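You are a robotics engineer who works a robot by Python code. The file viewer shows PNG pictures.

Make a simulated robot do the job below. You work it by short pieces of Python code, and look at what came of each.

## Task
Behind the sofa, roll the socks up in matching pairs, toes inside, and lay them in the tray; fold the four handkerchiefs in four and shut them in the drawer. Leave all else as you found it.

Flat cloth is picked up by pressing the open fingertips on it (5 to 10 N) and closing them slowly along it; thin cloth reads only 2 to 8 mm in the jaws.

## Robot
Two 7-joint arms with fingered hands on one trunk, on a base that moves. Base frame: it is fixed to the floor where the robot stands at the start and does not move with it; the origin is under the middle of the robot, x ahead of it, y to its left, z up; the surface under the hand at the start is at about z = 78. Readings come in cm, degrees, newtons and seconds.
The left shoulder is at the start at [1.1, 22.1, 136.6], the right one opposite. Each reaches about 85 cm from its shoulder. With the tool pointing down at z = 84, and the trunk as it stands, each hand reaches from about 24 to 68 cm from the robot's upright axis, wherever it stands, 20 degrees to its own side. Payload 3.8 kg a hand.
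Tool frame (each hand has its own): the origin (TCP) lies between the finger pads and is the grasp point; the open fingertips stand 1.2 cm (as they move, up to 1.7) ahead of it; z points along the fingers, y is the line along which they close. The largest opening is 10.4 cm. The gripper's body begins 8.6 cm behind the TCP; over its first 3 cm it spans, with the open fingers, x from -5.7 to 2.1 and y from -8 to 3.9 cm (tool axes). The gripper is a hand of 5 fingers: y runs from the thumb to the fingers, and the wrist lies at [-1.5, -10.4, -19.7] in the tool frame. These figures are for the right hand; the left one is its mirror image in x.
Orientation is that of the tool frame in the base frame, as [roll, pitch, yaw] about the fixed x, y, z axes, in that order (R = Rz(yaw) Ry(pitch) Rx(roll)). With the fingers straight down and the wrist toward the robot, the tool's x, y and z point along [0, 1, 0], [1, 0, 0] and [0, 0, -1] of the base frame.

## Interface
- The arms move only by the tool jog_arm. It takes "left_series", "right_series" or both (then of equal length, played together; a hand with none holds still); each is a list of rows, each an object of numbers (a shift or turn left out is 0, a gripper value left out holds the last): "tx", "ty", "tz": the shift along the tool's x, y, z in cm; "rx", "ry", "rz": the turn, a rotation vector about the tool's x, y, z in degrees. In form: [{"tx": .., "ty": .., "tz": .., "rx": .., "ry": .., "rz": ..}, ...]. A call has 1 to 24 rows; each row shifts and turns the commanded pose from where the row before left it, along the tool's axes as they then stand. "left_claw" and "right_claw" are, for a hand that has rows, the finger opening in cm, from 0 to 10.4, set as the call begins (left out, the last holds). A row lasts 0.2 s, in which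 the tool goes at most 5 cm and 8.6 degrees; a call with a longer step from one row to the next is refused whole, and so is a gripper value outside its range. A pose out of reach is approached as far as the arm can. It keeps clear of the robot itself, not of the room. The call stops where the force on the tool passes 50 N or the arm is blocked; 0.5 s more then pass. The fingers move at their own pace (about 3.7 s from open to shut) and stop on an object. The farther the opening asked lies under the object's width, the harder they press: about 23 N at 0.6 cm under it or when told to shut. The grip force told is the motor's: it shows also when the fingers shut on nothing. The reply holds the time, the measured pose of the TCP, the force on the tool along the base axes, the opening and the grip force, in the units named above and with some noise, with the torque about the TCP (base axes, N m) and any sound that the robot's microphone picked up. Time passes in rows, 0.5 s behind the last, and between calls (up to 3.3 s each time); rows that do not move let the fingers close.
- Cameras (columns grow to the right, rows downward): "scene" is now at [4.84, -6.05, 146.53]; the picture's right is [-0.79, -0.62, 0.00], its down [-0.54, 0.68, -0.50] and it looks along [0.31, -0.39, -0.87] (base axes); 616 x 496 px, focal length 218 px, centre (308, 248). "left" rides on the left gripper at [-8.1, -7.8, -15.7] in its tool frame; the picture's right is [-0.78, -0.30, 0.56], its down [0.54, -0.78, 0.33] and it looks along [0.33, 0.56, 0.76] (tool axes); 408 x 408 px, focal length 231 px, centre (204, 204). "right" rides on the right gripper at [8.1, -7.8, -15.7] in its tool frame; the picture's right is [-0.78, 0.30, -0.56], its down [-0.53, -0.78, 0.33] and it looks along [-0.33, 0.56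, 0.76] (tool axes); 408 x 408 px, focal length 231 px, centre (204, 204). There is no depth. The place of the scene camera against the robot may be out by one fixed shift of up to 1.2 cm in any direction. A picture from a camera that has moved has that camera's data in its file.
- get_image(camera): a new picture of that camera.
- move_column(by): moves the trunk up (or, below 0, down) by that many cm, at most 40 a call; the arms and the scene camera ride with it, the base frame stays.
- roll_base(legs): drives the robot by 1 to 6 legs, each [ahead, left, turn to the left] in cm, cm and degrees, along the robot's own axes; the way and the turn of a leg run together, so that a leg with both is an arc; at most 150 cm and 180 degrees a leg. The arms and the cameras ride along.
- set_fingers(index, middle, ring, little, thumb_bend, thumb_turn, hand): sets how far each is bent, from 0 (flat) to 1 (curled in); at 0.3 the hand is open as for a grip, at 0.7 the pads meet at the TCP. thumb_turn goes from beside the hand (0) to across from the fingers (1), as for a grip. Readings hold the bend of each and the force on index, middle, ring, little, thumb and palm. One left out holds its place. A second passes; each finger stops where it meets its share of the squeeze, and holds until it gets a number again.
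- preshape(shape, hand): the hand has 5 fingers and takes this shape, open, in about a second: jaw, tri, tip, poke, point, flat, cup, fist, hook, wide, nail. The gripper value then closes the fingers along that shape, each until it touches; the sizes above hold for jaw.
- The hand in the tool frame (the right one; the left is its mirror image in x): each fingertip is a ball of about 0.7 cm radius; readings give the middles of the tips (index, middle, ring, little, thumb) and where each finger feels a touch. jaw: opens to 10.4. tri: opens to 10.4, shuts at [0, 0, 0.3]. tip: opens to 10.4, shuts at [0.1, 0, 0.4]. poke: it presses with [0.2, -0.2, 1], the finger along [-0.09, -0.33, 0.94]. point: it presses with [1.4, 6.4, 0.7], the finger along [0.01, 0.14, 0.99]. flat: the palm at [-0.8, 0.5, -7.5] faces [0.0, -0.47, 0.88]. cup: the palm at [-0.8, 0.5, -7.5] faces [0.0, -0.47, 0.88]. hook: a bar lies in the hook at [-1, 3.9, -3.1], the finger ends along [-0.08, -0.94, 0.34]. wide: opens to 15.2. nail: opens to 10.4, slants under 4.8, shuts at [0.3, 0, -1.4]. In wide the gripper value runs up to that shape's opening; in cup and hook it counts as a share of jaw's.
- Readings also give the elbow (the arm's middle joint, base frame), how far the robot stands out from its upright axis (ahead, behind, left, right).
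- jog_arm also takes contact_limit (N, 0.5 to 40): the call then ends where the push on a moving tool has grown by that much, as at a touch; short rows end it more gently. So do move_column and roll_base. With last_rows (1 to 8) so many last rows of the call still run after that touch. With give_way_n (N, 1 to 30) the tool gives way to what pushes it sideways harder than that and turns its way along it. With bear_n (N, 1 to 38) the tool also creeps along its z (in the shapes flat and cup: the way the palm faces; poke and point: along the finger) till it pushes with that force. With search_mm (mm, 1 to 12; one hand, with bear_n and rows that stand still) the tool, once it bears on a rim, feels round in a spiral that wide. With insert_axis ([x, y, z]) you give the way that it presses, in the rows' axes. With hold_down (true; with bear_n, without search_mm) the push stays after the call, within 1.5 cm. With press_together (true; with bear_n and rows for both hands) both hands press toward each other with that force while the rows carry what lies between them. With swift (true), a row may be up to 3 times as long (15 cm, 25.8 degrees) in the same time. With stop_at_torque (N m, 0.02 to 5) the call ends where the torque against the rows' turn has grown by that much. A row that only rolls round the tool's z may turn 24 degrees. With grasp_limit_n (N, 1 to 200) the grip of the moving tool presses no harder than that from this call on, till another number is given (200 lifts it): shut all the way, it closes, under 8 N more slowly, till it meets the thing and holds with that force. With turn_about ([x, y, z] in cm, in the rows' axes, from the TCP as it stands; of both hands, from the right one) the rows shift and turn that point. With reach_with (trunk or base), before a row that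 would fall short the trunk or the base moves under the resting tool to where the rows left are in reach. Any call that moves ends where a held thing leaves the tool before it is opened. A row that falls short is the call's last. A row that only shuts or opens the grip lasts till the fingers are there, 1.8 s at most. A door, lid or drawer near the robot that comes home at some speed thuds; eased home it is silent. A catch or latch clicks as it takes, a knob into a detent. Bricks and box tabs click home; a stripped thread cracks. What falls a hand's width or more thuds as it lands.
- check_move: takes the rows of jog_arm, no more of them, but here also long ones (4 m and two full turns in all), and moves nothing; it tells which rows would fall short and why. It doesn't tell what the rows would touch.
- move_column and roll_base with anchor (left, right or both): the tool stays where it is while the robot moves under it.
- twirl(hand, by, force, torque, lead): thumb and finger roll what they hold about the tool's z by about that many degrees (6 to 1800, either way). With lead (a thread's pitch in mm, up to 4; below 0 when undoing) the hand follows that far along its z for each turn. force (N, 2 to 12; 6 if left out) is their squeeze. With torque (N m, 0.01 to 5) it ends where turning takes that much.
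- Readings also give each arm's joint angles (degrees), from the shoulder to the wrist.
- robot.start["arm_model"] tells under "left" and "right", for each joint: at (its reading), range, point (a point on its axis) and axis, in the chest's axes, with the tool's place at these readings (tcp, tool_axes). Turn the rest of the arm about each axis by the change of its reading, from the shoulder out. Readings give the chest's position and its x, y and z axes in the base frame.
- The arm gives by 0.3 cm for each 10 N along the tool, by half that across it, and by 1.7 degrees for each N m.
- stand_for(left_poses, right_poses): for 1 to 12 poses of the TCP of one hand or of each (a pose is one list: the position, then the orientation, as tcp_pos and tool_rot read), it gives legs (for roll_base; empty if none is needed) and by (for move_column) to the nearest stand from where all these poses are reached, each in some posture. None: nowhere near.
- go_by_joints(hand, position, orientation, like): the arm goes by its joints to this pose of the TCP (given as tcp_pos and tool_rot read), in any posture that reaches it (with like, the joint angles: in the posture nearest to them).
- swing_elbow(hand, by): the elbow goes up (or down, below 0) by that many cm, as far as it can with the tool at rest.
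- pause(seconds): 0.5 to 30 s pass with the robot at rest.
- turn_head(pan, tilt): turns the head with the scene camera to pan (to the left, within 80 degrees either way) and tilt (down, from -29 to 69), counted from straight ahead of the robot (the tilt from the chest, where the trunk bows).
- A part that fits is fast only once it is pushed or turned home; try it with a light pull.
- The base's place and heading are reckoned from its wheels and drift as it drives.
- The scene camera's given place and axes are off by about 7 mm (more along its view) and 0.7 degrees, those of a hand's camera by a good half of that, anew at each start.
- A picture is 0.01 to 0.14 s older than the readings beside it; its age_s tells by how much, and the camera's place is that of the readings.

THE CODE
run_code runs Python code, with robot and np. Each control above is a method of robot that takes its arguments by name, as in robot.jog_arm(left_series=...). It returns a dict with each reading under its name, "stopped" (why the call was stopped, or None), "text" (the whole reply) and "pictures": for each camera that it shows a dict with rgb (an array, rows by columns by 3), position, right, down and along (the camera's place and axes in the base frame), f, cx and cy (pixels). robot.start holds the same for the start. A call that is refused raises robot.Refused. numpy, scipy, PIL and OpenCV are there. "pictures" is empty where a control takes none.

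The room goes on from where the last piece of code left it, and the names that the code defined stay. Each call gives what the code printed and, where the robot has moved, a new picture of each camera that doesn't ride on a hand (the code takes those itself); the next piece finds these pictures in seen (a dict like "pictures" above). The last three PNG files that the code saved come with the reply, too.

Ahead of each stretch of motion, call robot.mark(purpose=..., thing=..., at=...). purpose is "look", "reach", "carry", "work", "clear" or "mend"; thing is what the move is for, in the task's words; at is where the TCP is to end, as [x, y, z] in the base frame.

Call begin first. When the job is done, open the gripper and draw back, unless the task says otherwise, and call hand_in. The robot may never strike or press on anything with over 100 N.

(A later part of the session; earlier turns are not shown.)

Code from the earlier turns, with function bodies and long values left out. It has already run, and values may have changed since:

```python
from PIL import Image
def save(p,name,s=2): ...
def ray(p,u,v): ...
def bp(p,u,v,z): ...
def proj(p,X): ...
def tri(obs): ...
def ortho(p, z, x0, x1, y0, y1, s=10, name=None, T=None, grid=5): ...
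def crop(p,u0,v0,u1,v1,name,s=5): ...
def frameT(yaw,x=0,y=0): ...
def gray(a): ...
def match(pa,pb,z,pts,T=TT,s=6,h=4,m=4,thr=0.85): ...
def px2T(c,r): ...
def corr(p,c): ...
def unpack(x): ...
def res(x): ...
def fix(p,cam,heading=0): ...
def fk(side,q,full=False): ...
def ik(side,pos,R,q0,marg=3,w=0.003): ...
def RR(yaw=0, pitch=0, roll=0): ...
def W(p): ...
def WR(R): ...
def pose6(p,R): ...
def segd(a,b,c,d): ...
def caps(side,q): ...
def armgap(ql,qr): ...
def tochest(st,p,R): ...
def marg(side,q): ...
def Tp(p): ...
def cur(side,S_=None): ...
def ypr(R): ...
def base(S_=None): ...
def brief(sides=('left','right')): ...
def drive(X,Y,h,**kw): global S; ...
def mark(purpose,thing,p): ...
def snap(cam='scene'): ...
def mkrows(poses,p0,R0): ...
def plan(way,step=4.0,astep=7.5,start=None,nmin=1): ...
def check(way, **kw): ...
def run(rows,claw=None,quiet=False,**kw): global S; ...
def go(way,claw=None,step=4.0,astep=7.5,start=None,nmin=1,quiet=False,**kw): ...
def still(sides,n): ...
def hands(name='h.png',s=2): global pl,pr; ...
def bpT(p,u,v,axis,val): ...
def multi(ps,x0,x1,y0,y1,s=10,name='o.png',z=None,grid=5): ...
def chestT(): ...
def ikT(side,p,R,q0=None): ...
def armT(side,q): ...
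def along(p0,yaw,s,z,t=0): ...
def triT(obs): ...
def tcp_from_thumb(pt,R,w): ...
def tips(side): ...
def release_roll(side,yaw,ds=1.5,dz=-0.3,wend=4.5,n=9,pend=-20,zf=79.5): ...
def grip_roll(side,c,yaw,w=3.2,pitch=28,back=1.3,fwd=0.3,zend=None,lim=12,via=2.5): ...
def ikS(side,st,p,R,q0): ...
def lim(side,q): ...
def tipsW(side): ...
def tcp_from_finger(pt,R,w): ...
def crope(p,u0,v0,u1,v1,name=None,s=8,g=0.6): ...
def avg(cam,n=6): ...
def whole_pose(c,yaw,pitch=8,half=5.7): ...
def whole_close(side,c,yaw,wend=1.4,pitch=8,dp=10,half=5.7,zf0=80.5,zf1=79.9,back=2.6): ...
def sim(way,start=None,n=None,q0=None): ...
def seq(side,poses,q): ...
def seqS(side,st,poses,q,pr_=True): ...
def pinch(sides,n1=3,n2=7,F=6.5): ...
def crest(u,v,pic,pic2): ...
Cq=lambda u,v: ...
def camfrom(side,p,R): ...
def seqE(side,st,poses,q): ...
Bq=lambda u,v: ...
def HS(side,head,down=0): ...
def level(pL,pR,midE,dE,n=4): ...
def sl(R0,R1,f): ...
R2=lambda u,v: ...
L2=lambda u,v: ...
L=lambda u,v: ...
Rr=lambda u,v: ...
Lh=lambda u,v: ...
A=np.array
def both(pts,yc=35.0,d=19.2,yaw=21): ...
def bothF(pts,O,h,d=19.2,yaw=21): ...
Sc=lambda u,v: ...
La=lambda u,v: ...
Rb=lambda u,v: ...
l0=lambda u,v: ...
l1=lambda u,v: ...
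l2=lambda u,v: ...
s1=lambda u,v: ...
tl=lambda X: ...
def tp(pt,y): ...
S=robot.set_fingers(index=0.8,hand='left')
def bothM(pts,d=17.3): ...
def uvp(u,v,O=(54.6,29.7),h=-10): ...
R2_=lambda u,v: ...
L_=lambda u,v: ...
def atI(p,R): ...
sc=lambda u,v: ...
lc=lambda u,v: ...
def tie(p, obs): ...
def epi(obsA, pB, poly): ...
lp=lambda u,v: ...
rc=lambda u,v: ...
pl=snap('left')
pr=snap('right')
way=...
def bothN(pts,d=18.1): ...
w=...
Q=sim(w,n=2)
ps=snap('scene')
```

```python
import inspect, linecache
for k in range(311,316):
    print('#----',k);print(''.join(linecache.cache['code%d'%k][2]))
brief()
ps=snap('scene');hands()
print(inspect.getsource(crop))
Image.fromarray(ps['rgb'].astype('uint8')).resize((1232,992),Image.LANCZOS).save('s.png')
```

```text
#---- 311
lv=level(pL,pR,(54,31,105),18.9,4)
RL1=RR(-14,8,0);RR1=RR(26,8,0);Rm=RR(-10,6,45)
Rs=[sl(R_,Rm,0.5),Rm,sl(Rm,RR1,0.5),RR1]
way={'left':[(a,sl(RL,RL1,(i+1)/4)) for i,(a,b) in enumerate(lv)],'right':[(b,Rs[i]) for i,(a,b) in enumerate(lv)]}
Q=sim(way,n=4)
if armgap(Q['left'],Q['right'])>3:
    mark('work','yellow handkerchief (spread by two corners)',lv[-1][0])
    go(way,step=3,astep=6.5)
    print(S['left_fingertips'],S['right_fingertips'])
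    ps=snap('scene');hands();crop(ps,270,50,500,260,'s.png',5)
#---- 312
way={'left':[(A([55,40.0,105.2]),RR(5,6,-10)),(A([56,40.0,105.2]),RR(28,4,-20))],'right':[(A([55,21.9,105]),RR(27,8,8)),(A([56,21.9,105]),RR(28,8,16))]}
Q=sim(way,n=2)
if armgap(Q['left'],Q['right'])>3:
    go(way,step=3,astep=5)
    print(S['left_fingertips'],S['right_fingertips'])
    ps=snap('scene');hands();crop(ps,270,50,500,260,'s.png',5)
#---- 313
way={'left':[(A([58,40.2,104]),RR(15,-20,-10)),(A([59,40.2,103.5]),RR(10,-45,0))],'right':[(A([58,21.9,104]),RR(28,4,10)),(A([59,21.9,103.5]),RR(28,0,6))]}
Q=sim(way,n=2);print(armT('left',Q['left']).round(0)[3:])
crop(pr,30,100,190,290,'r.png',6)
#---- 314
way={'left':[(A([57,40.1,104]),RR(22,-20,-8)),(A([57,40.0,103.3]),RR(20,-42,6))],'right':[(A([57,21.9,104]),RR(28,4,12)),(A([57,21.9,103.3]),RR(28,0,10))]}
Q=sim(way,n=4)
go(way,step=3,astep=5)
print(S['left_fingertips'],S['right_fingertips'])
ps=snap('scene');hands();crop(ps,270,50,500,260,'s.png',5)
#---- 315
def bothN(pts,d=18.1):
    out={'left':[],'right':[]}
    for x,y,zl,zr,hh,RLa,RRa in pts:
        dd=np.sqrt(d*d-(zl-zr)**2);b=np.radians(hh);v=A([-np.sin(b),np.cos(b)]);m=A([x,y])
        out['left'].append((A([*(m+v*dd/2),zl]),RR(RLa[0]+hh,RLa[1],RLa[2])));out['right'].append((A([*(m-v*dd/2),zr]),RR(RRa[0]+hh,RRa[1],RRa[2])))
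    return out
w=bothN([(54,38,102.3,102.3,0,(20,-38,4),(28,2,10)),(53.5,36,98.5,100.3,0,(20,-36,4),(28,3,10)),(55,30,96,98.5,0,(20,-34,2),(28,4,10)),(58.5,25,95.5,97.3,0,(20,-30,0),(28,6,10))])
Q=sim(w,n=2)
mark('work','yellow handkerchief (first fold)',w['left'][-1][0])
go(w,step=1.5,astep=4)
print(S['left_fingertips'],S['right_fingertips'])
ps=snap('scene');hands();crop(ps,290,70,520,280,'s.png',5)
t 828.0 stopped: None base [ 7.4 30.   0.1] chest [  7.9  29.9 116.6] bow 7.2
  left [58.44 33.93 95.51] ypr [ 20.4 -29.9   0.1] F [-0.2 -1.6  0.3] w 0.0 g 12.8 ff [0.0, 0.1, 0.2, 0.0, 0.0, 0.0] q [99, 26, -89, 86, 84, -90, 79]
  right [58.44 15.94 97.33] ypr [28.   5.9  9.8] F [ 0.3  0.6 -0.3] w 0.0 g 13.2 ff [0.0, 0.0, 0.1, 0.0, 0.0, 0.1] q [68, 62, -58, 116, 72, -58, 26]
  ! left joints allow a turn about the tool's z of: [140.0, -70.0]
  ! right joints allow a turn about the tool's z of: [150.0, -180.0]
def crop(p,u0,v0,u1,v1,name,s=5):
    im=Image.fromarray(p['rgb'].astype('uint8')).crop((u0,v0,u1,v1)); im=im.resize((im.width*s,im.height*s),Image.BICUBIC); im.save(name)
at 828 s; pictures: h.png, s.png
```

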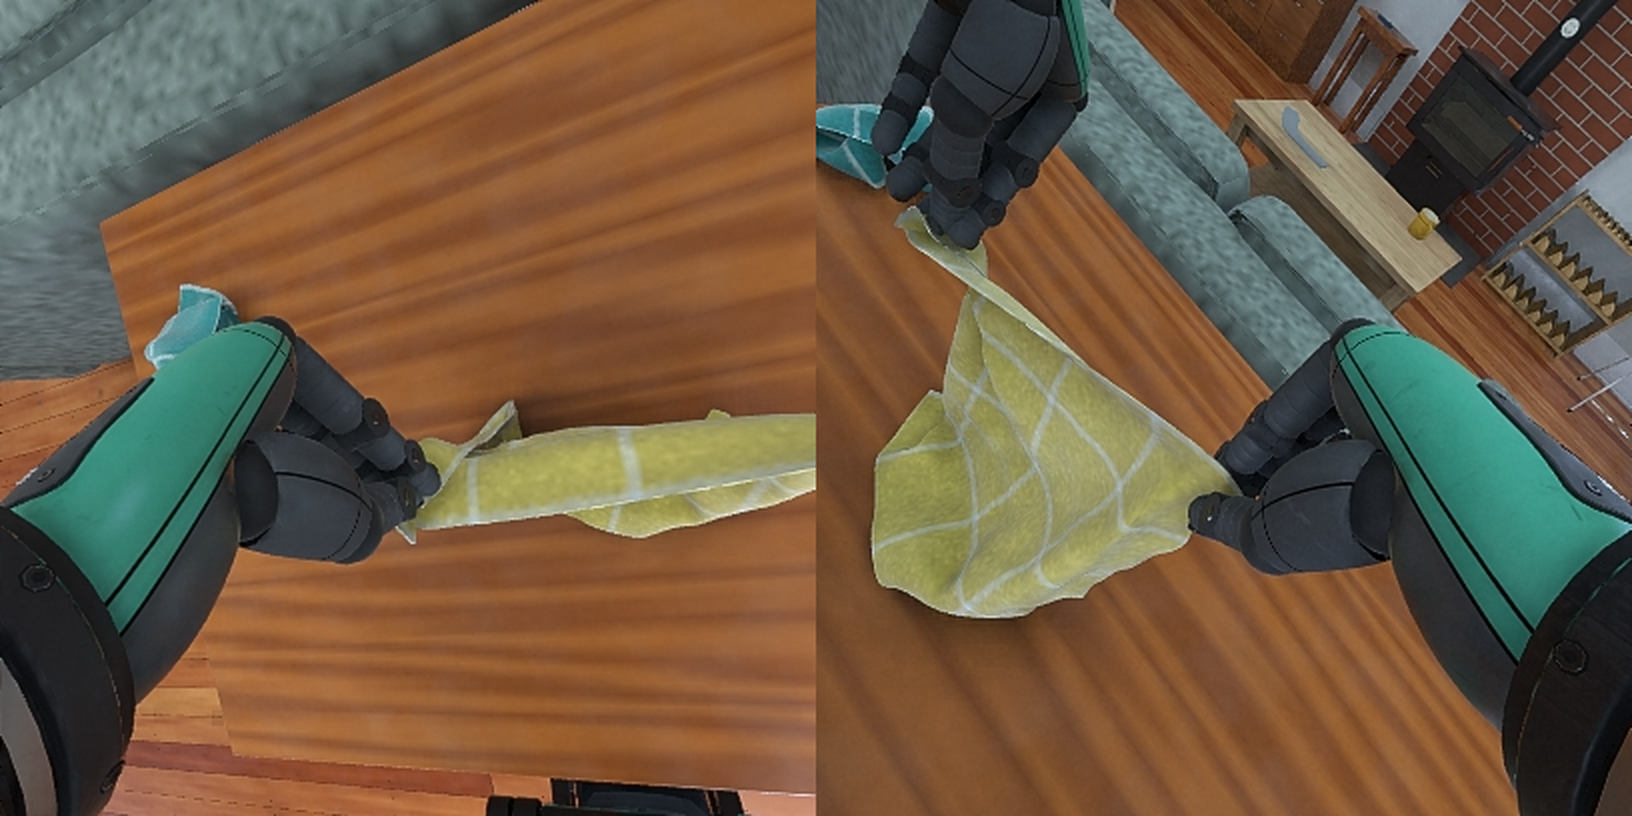

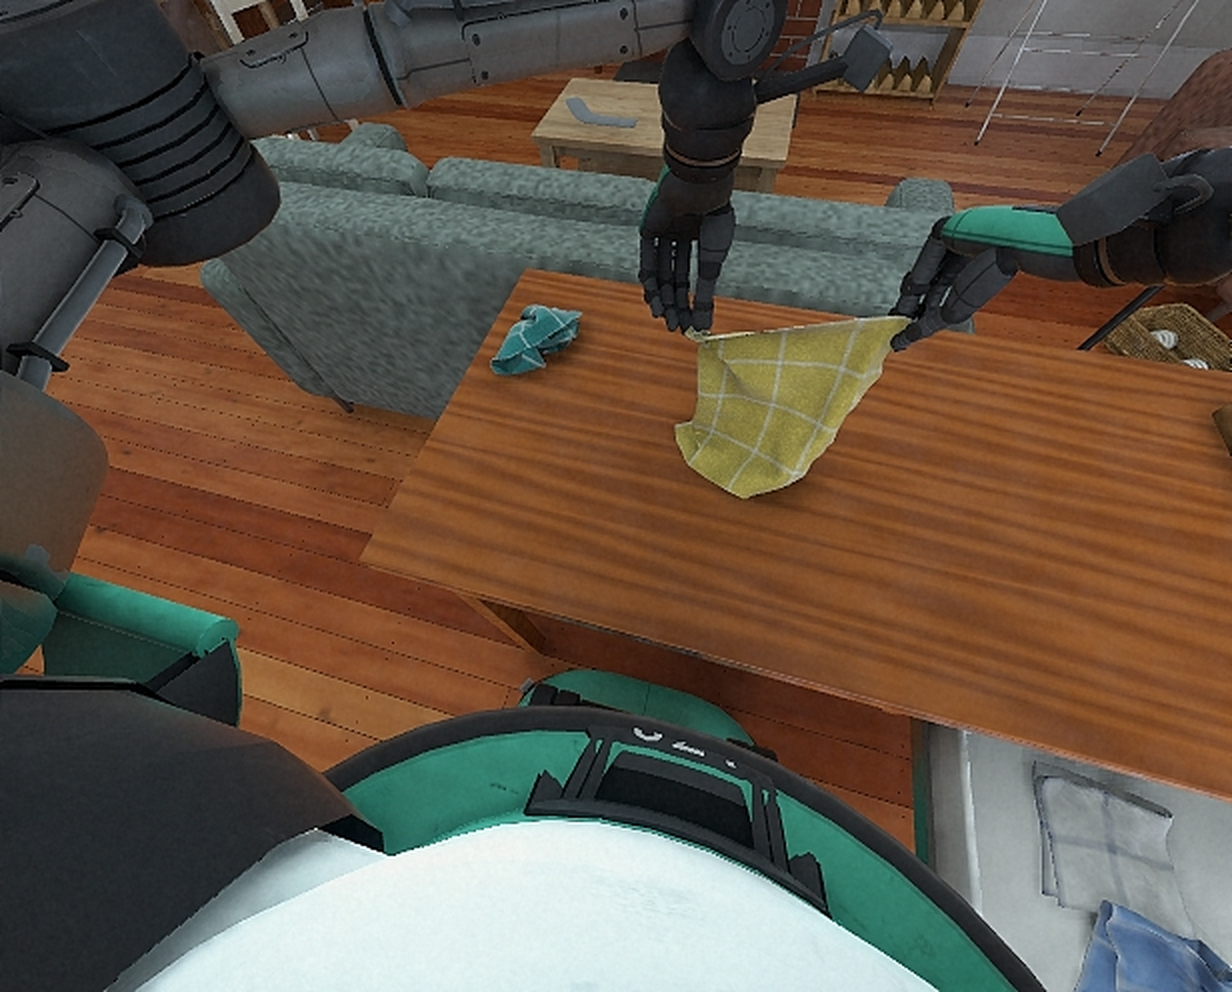

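```python
crop(ps,320,140,470,260,'s.png',8)
crop(pr,10,80,230,330,'r.png',5)
crop(pl,190,170,408,300,'l.png',6)
```

```text
at 828 s; pictures: s.png, r.png, l.png
```

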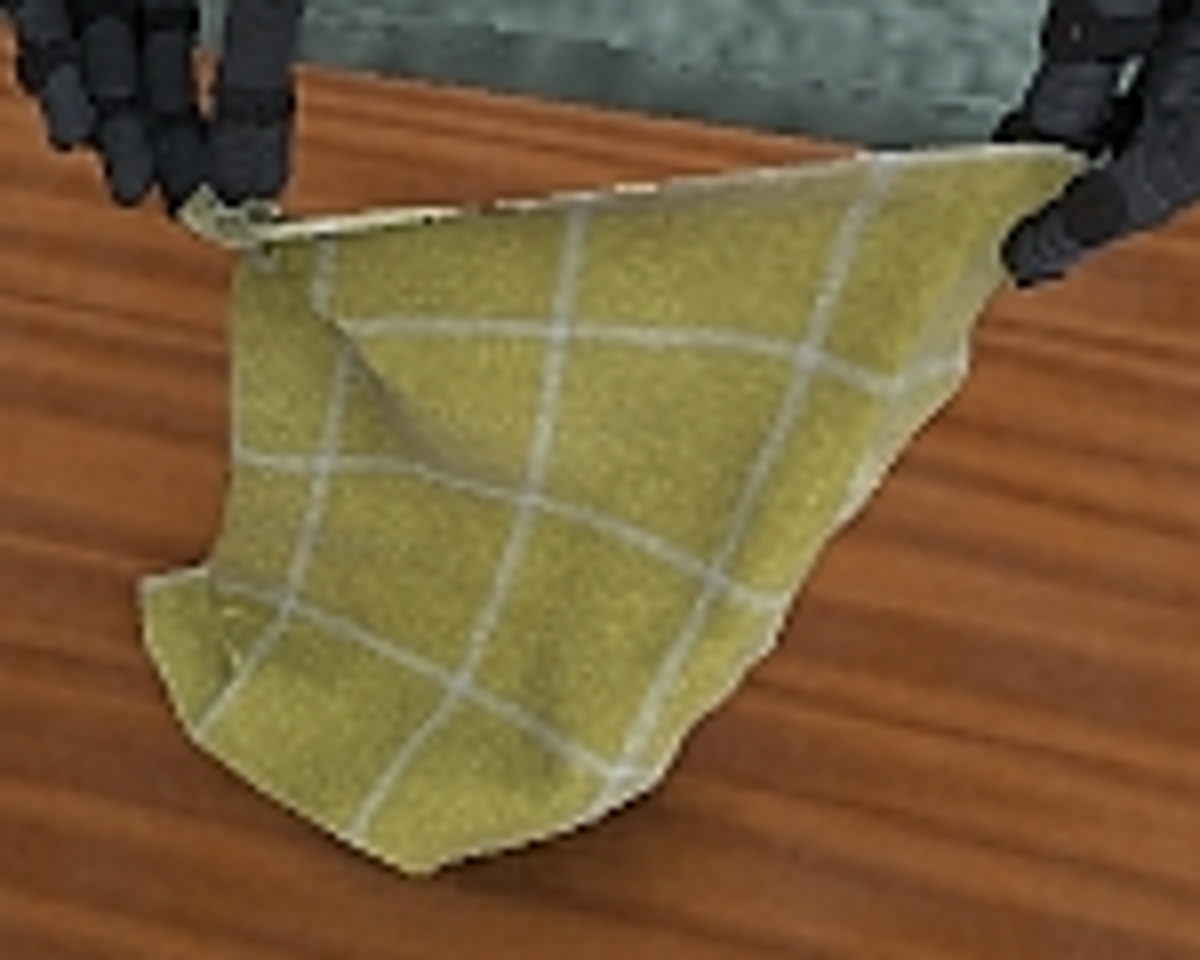

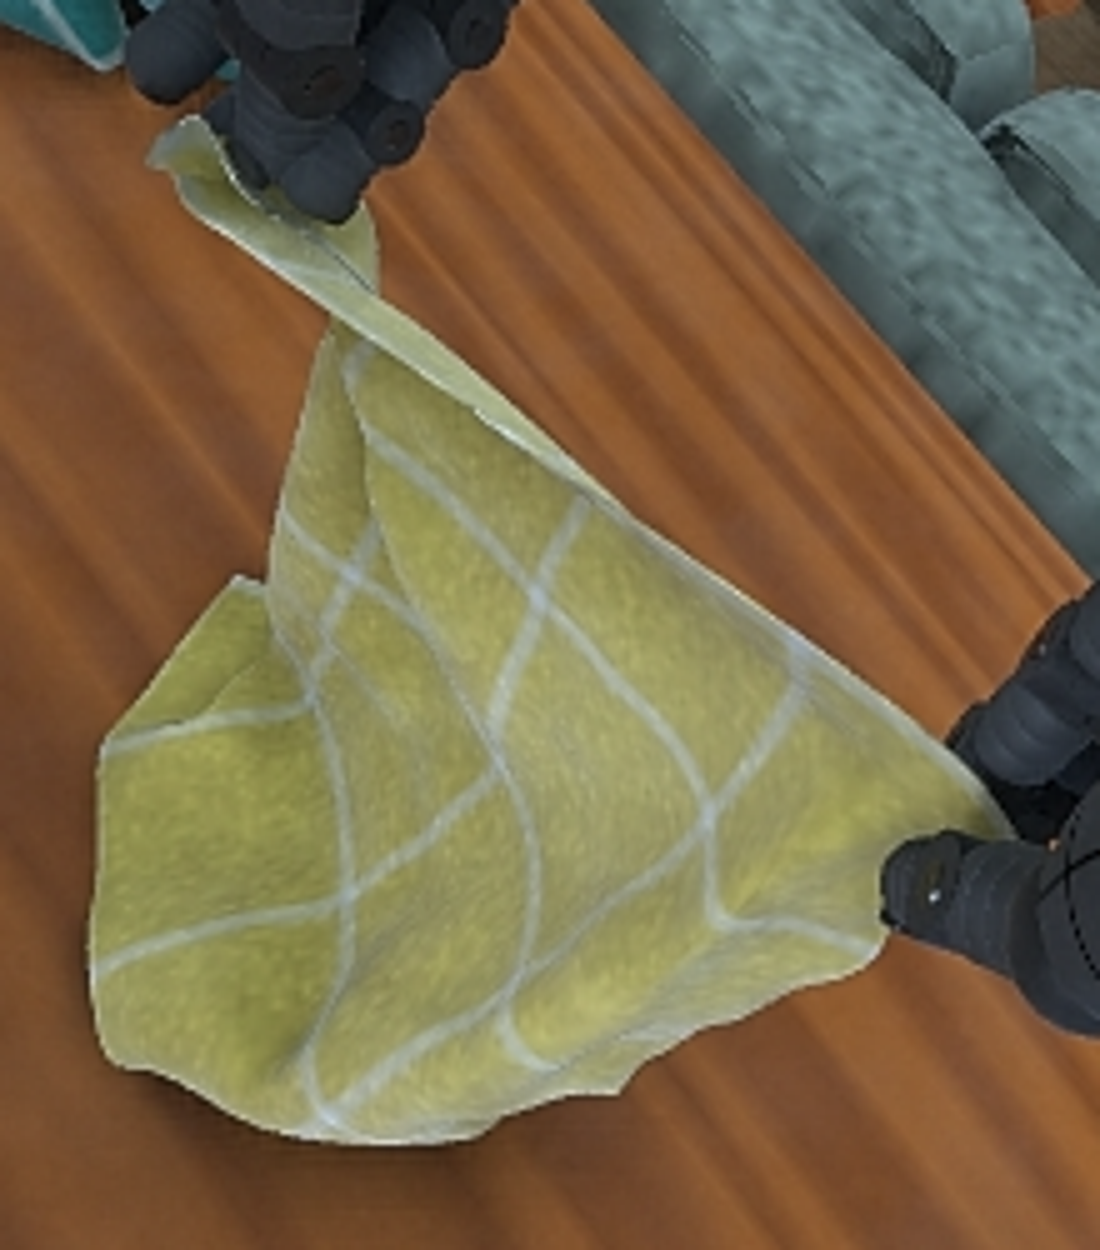

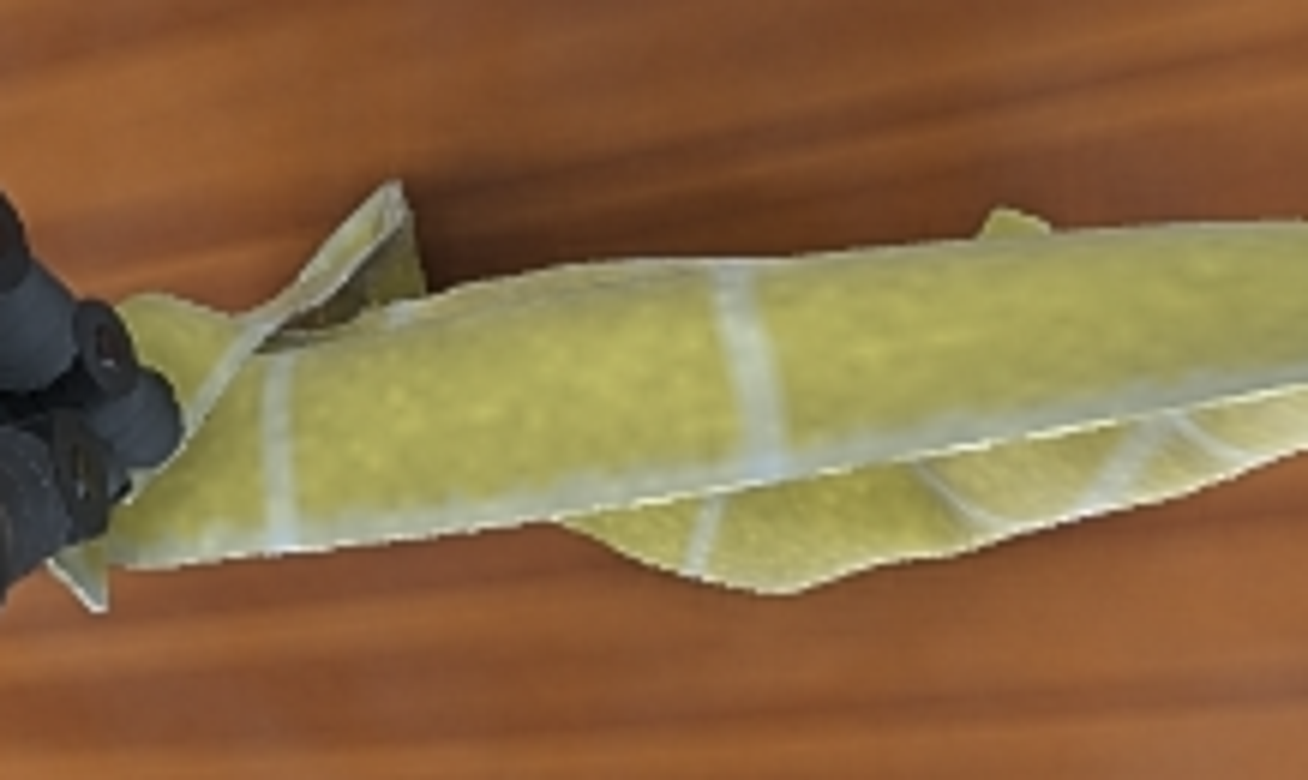

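```python
w=bothN([(63,26.5,96,97.8,0,(20,-24,0),(28,8,10)),(68,28.5,95.5,97,0,(20,-16,0),(27,10,8)),(73,30,94,95,0,(20,-8,0),(26,12,6))])
Q=sim(w,n=1)
```

```text
0 l [62. 35. 96.] e0.0 27j6 [100  25 -90  80  81 -88  76] r [62. 17. 98.] e0.0 36j4 [ 70  56 -59 108  71 -57  23] gap 10.4
 1 l [66. 37. 96.] e0.0 30j6 [100  24 -92  76  76 -85  73] r [66. 19. 97.] e0.0 43j4 [ 72  49 -60 101  68 -56  22] gap 9.7
 2 l [69. 38. 95.] e0.0 34j6 [100  22 -94  71  72 -81  71] r [69. 20. 97.] e0.0 51j4 [ 73  43 -62  93  65 -54  21] gap 9.0
 3 l [73. 39. 94.] e0.0 40j6 [ 99  20 -96  66  67 -75  70] r [73. 21. 95.] e0.0 60j2 [ 74  37 -63  84  62 -51  19] gap 7.9
 3 l [73. 39. 94.] e0.0 40j6 [ 99  20 -96  66  67 -75  70] r [73. 21. 95.] e0.0 60j2 [ 74  37 -63  84  62 -51  19] gap 7.9
at 828 s; pictures: none, as the robot has not moved
```

```python
mark('work','yellow handkerchief (first fold)',w['left'][-1][0])
go(w,step=1.5,astep=4)
print(S['left_fingertips'],S['right_fingertips'])
ps=snap('scene');hands();crop(ps,290,90,470,260,'s.png',7)
```

```text
t 831.0 stopped: None base [ 7.4 30.   0.1] chest [  7.9  29.9 116.6] bow 7.2
  left [73.06 38.97 93.96] ypr [19.9 -8.  -0.3] F [-0.2 -1.7  0.2] w 0.0 g 13.2 ff [0.1, 0.0, 0.0, 0.1, 0.1, 0.0] q [99, 20, -96, 66, 67, -75, 70]
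  right [73.04 20.98 94.99] ypr [26.1 12.   6.3] F [ 0.1  0.4 -0.2] w 0.0 g 13.5 ff [0.0, 0.1, 0.0, 0.0, 0.0, 0.1] q [74, 37, -63, 83, 62, -51, 18]
  ! left joints allow a turn about the tool's z of: [90.0, -40.0]
  ! right joints allow a turn about the tool's z of: [120.0, -70.0]
[[-0.73, -0.02, 0.28], [1.29, 0.45, 0.49], [2.75, -0.04, 0.06], [4.32, 0.23, -1.2], [0.2, -0.12, 0.12]] [[0.19, 0.38, 0.39], [-1.01, -0.01, 0.47], [-2.77, -0.01, -0.02], [-4.32, 0.17, -1.19], [0.02, -0.9, 0.45]]
at 831 s; pictures: scene, h.png, s.png
```

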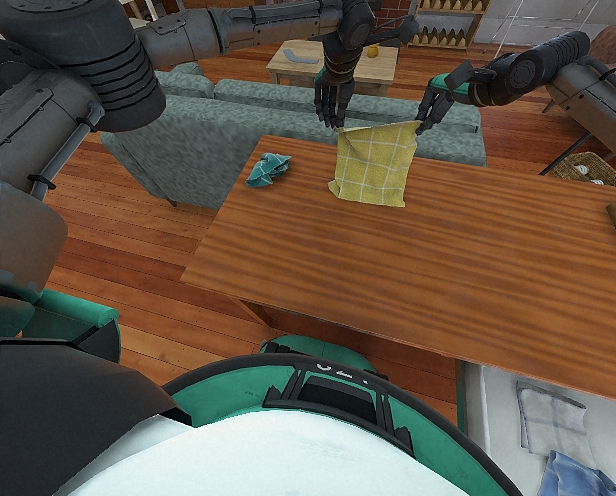

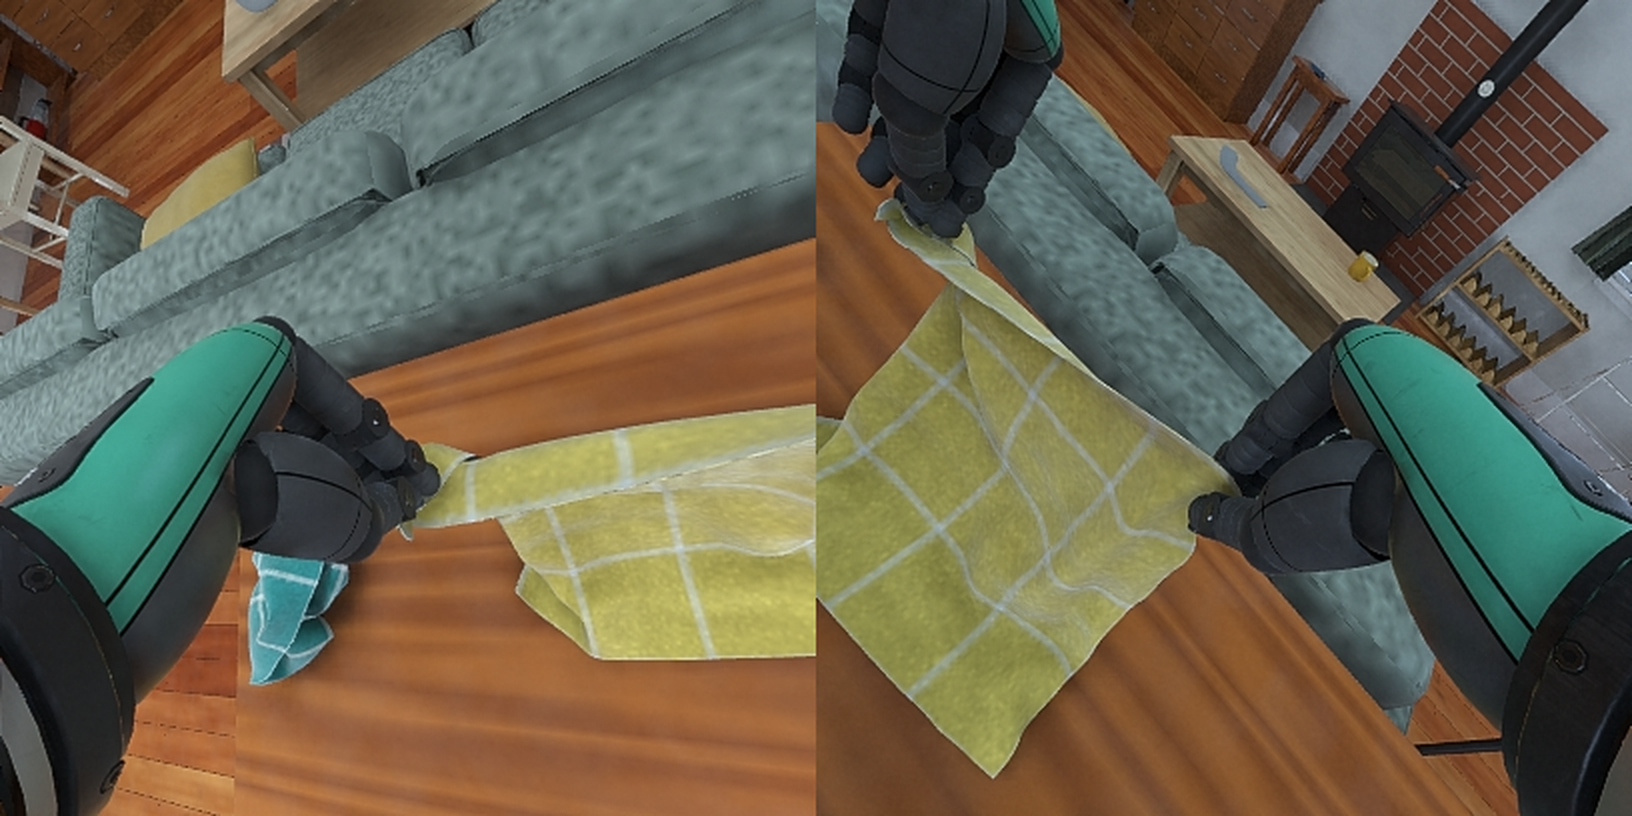

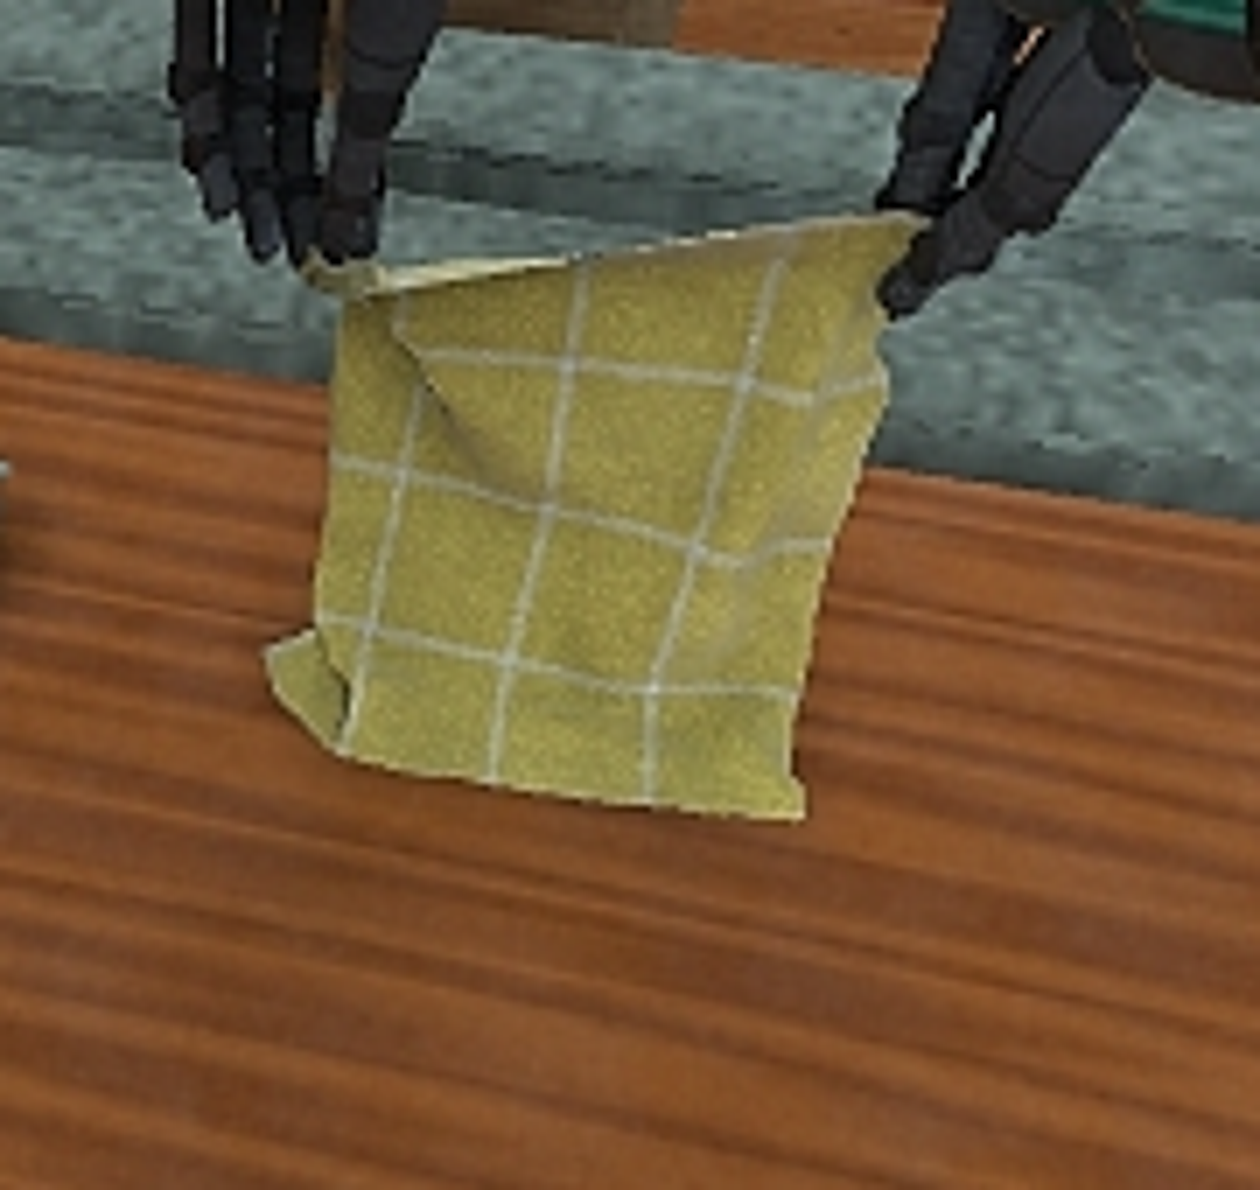

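```python
multi([ps,pl,pr],52,82,12,50,s=14,name='o.png',grid=5)
crop(pl,230,230,370,350,'l.png',8)
```

```text
at 831 s; pictures: o.png, l.png
```

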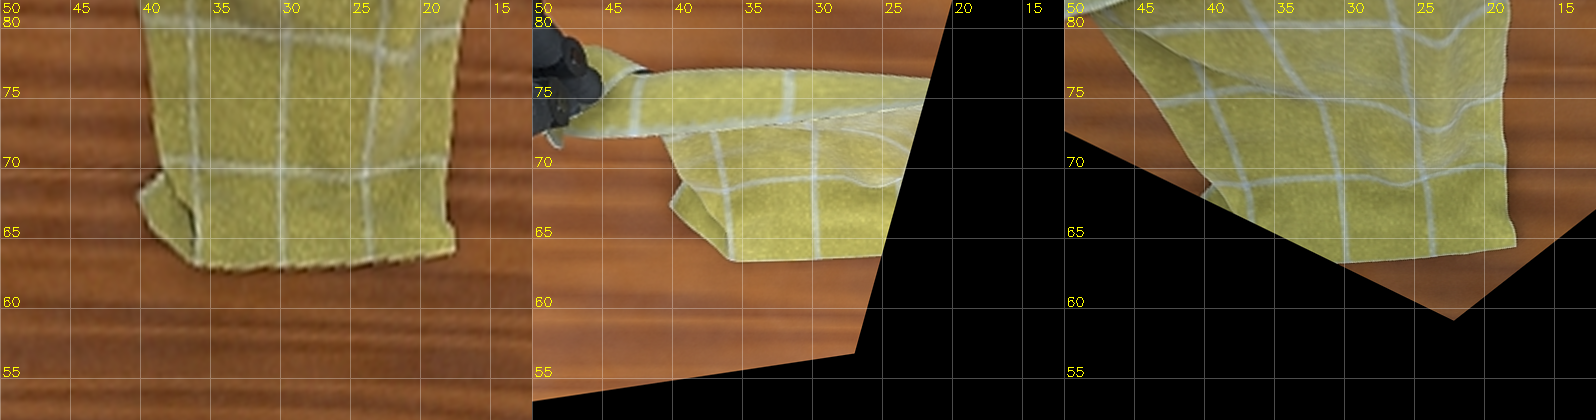

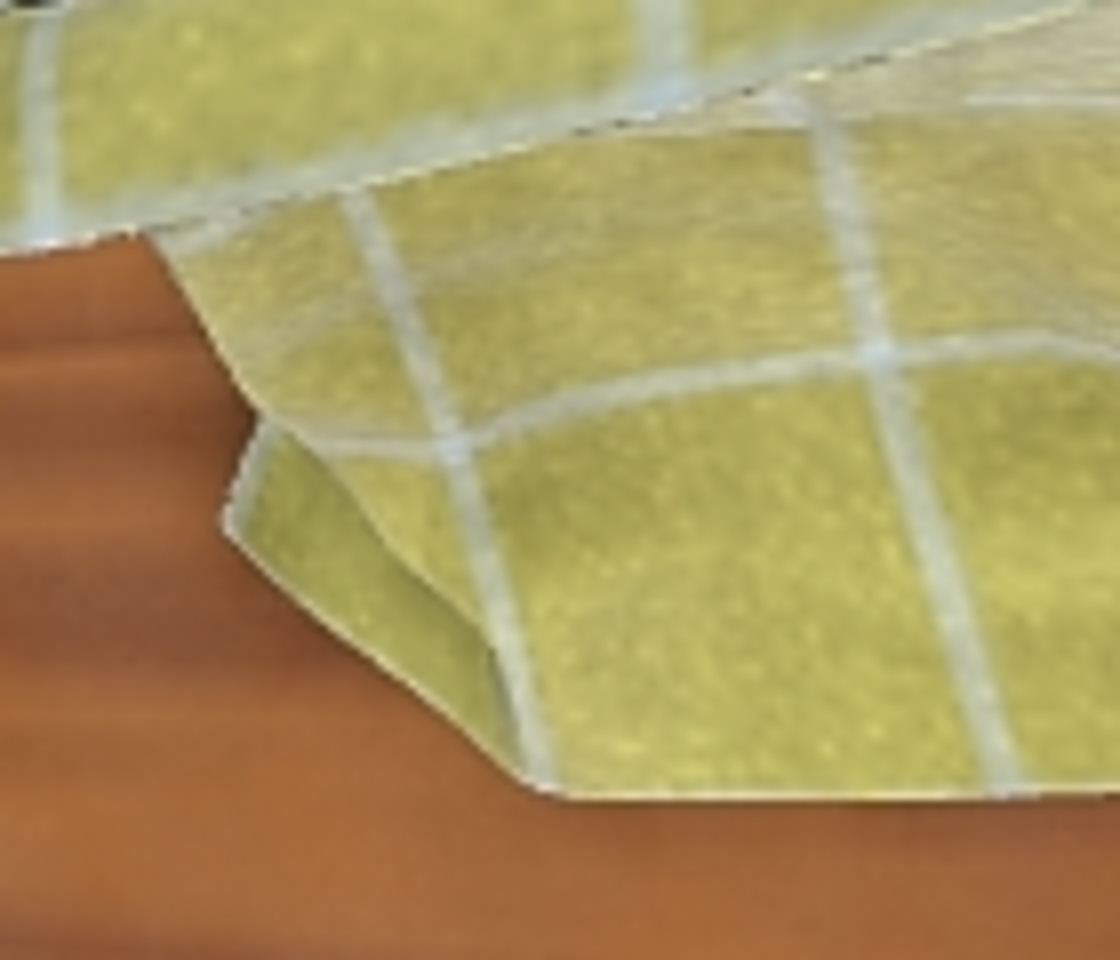

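```python
w=bothN([(73.5,26,93,94.3,-2,(22,-12,0),(27,12,6)),(74.5,22,91.5,93.0,-6,(26,-14,0),(29,13,4))])
Q=sim(w,n=1)
```

```text
0 l [74. 36. 93.] e0.0 36j2 [ 98  13 -95  56  69 -76  67] r [73. 18. 95.] e0.0 60j4 [ 73  40 -62  84  64 -50  16] gap 8.6
 1 l [74. 33. 93.] e0.0 28j2 [ 97   5 -94  45  71 -75  63] r [73. 15. 94.] e0.0 60j4 [ 72  43 -62  84  65 -48  14] gap 8.8
 2 l [75. 31. 92.] e0.0 15j2 [ 95  -8 -92  23  72 -73  54] r [74. 13. 93.] e0.0 59j4 [ 70  45 -62  85  64 -46  14] gap 9.0
 2 l [75. 31. 92.] e0.0 15j2 [ 95  -8 -92  23  72 -73  54] r [74. 13. 93.] e0.0 59j4 [ 70  45 -62  85  64 -46  14] gap 9.0
at 831 s; pictures: none, as the robot has not moved
```

```python
w=bothN([(73.2,26,93,94.3,-1,(21,-8,0),(27,12,6)),(73.5,22,91.8,93.2,-3,(22,-7,0),(28,13,4))])
Q=sim(w,n=1)
if Q['left'][3]>35:
    mark('work','yellow handkerchief (first fold)',w['left'][-1][0])
    go(w,step=1.5,astep=4)
    print(S['left_fingertips'],S['right_fingertips'])
    ps=snap('scene');hands();crop(ps,310,90,490,260,'s.png',7)
    multi([ps,pl,pr],52,82,8,46,s=14,name='o.png',grid=5)
```

```text
0 l [73. 36. 93.] e0.0 38j2 [ 99  15 -96  62  66 -75  71] r [73. 18. 95.] e0.0 60j4 [ 73  40 -62  84  65 -50  15] gap 8.0
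 1 l [74. 34. 93.] e0.0 33j2 [ 98  10 -96  57  66 -74  71] r [73. 16. 94.] e0.0 60j4 [ 71  43 -62  84  66 -48  12] gap 8.0
 2 l [74. 31. 92.] e0.0 27j2 [ 97   4 -96  51  65 -73  71] r [73. 13. 93.] e0.0 59j4 [ 70  46 -61  85  66 -46  11] gap 7.7
 2 l [74. 31. 92.] e0.0 27j2 [ 97   4 -96  51  65 -73  71] r [73. 13. 93.] e0.0 59j4 [ 70  46 -61  85  66 -46  11] gap 7.7
t 833.0 stopped: None base [ 7.4 30.   0.1] chest [  7.9  29.9 116.7] bow 7.2
  left [73.92 31.11 91.76] ypr [19.3 -7.3  0.1] F [ 0.1 -2.3  0.4] w 0.0 g 12.7 ff [0.0, 0.1, 0.0, 0.0, 0.1, 0.0] q [96, 4, -95, 51, 64, -74, 70]
  right [72.96 13.02 93.22] ypr [24.9 13.   3.7] F [ 0.3  1.4 -0.5] w 0.0 g 13.2 ff [0.0, 0.0, 0.0, 0.1, 0.0, 0.0] q [70, 46, -62, 86, 66, -46, 12]
  ! left joints allow a turn about the tool's z of: [80.0, -20.0]
  ! right joints allow a turn about the tool's z of: [140.0, -70.0]
[[-0.73, -0.02, 0.28], [1.29, 0.45, 0.49], [2.75, -0.04, 0.06], [4.32, 0.23, -1.2], [0.2, -0.12, 0.12]] [[0.19, 0.38, 0.39], [-1.01, -0.01, 0.47], [-2.77, -0.01, -0.02], [-4.32, 0.17, -1.19], [0.02, -0.9, 0.45]]
at 833 s; pictures: scene, h.png, s.png, o.png
```

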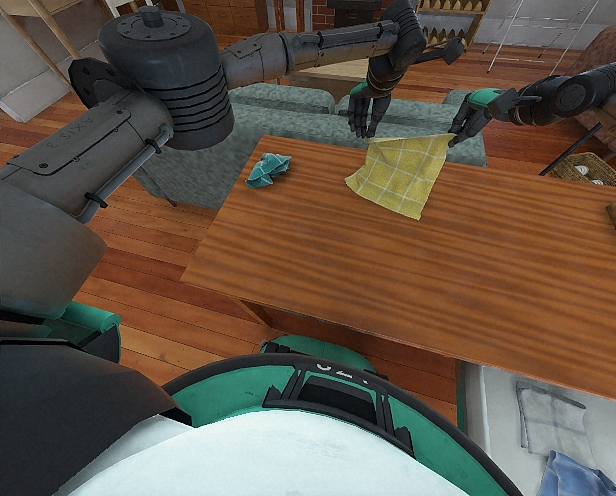

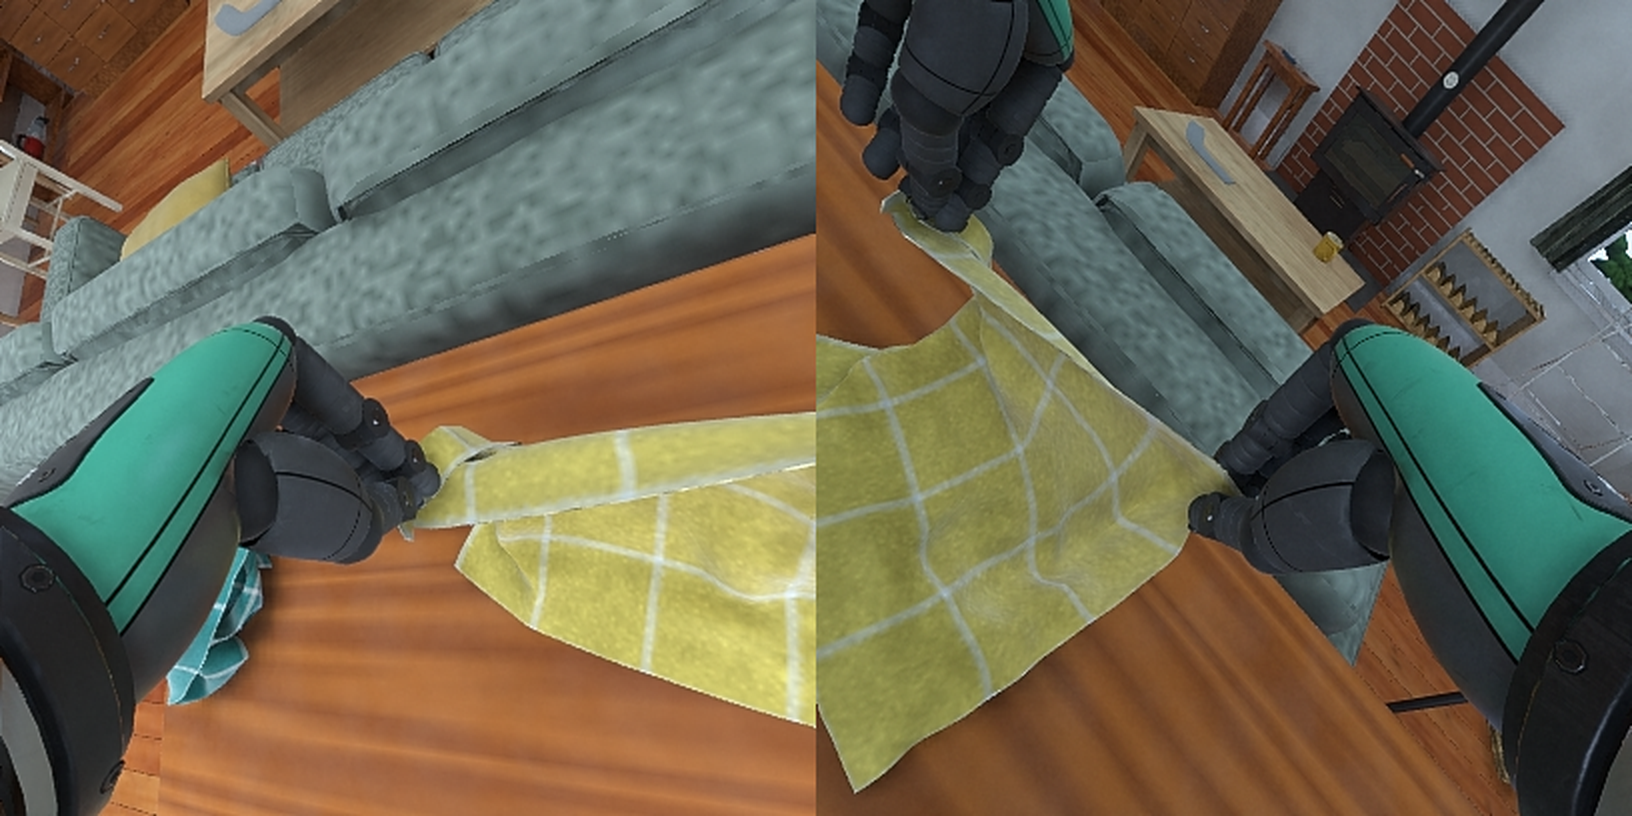

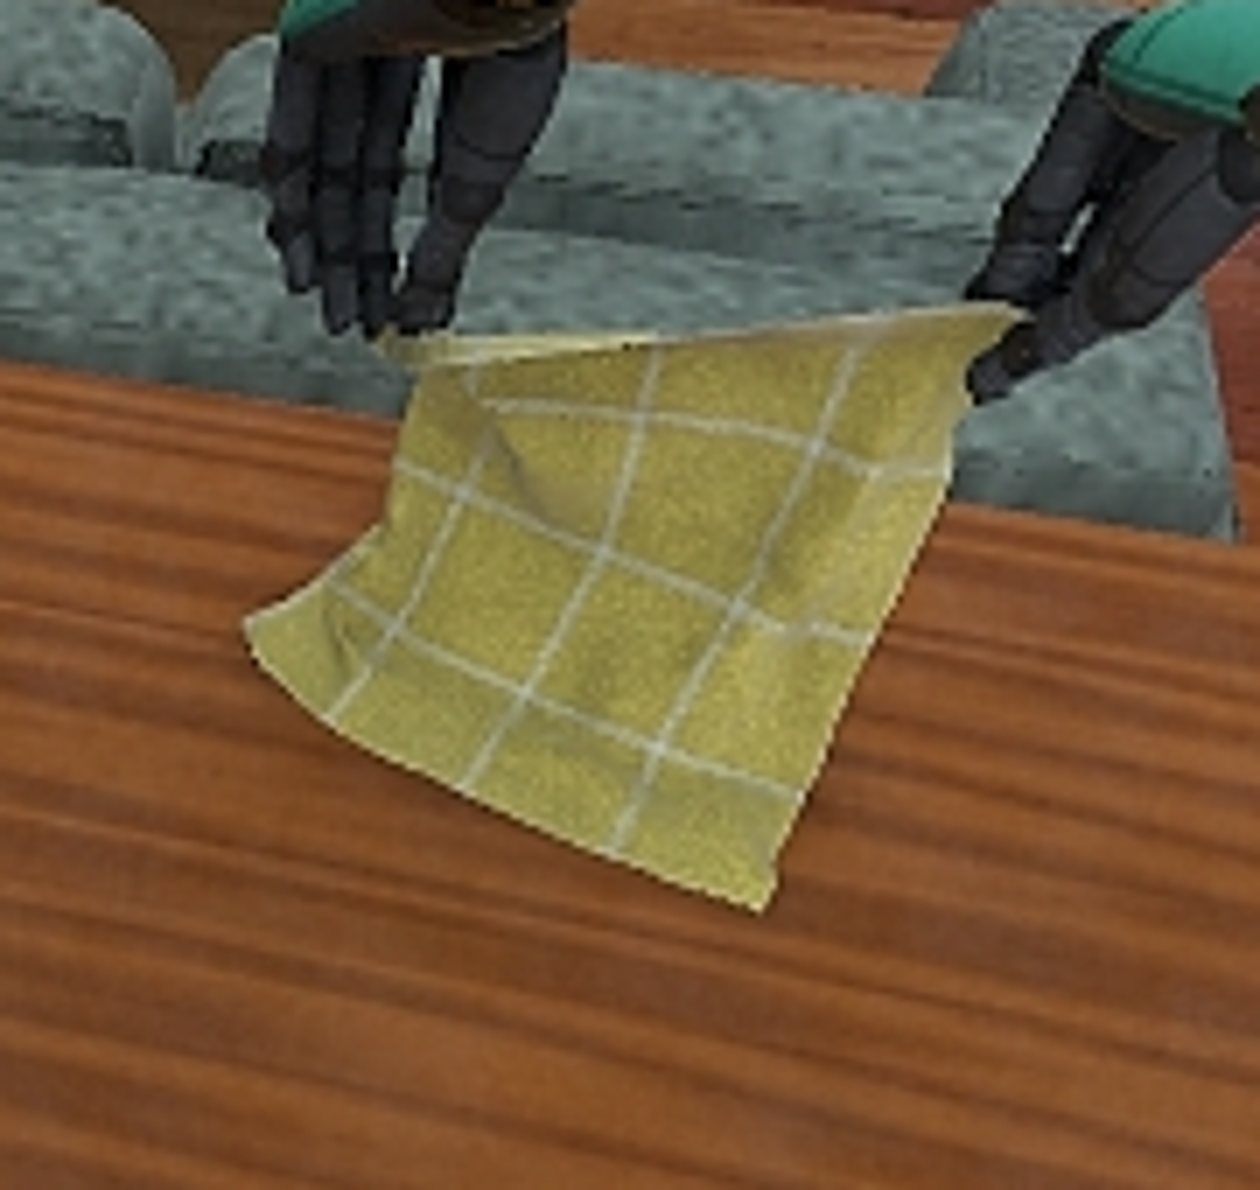

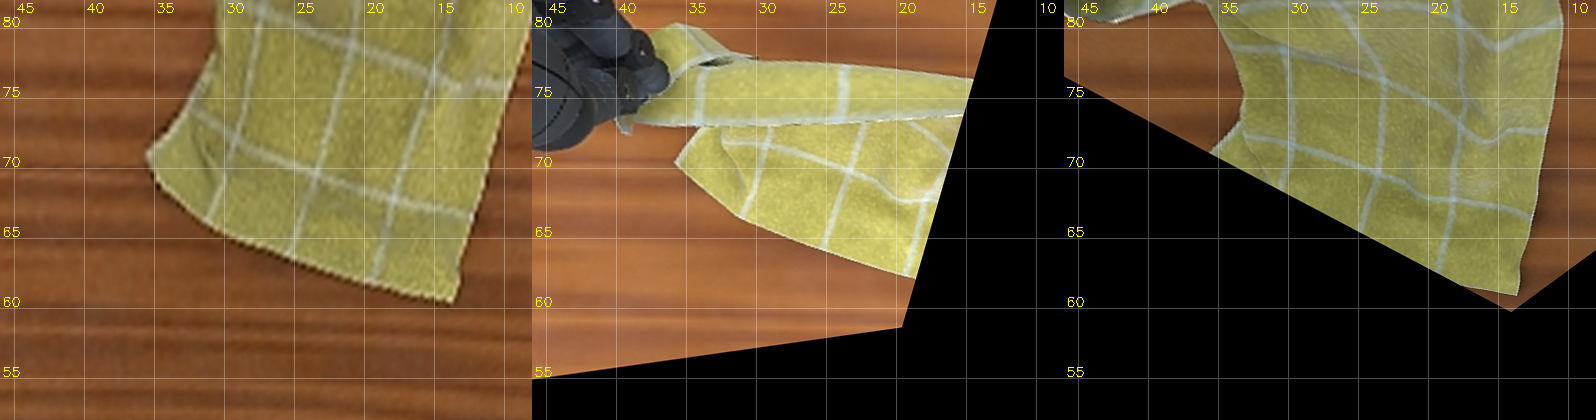

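```python
crop(pl,180,195,300,290,'l.png',9)
crop(pr,15,70,135,190,'r.png',9)
```

```text
at 833 s; pictures: l.png, r.png
```

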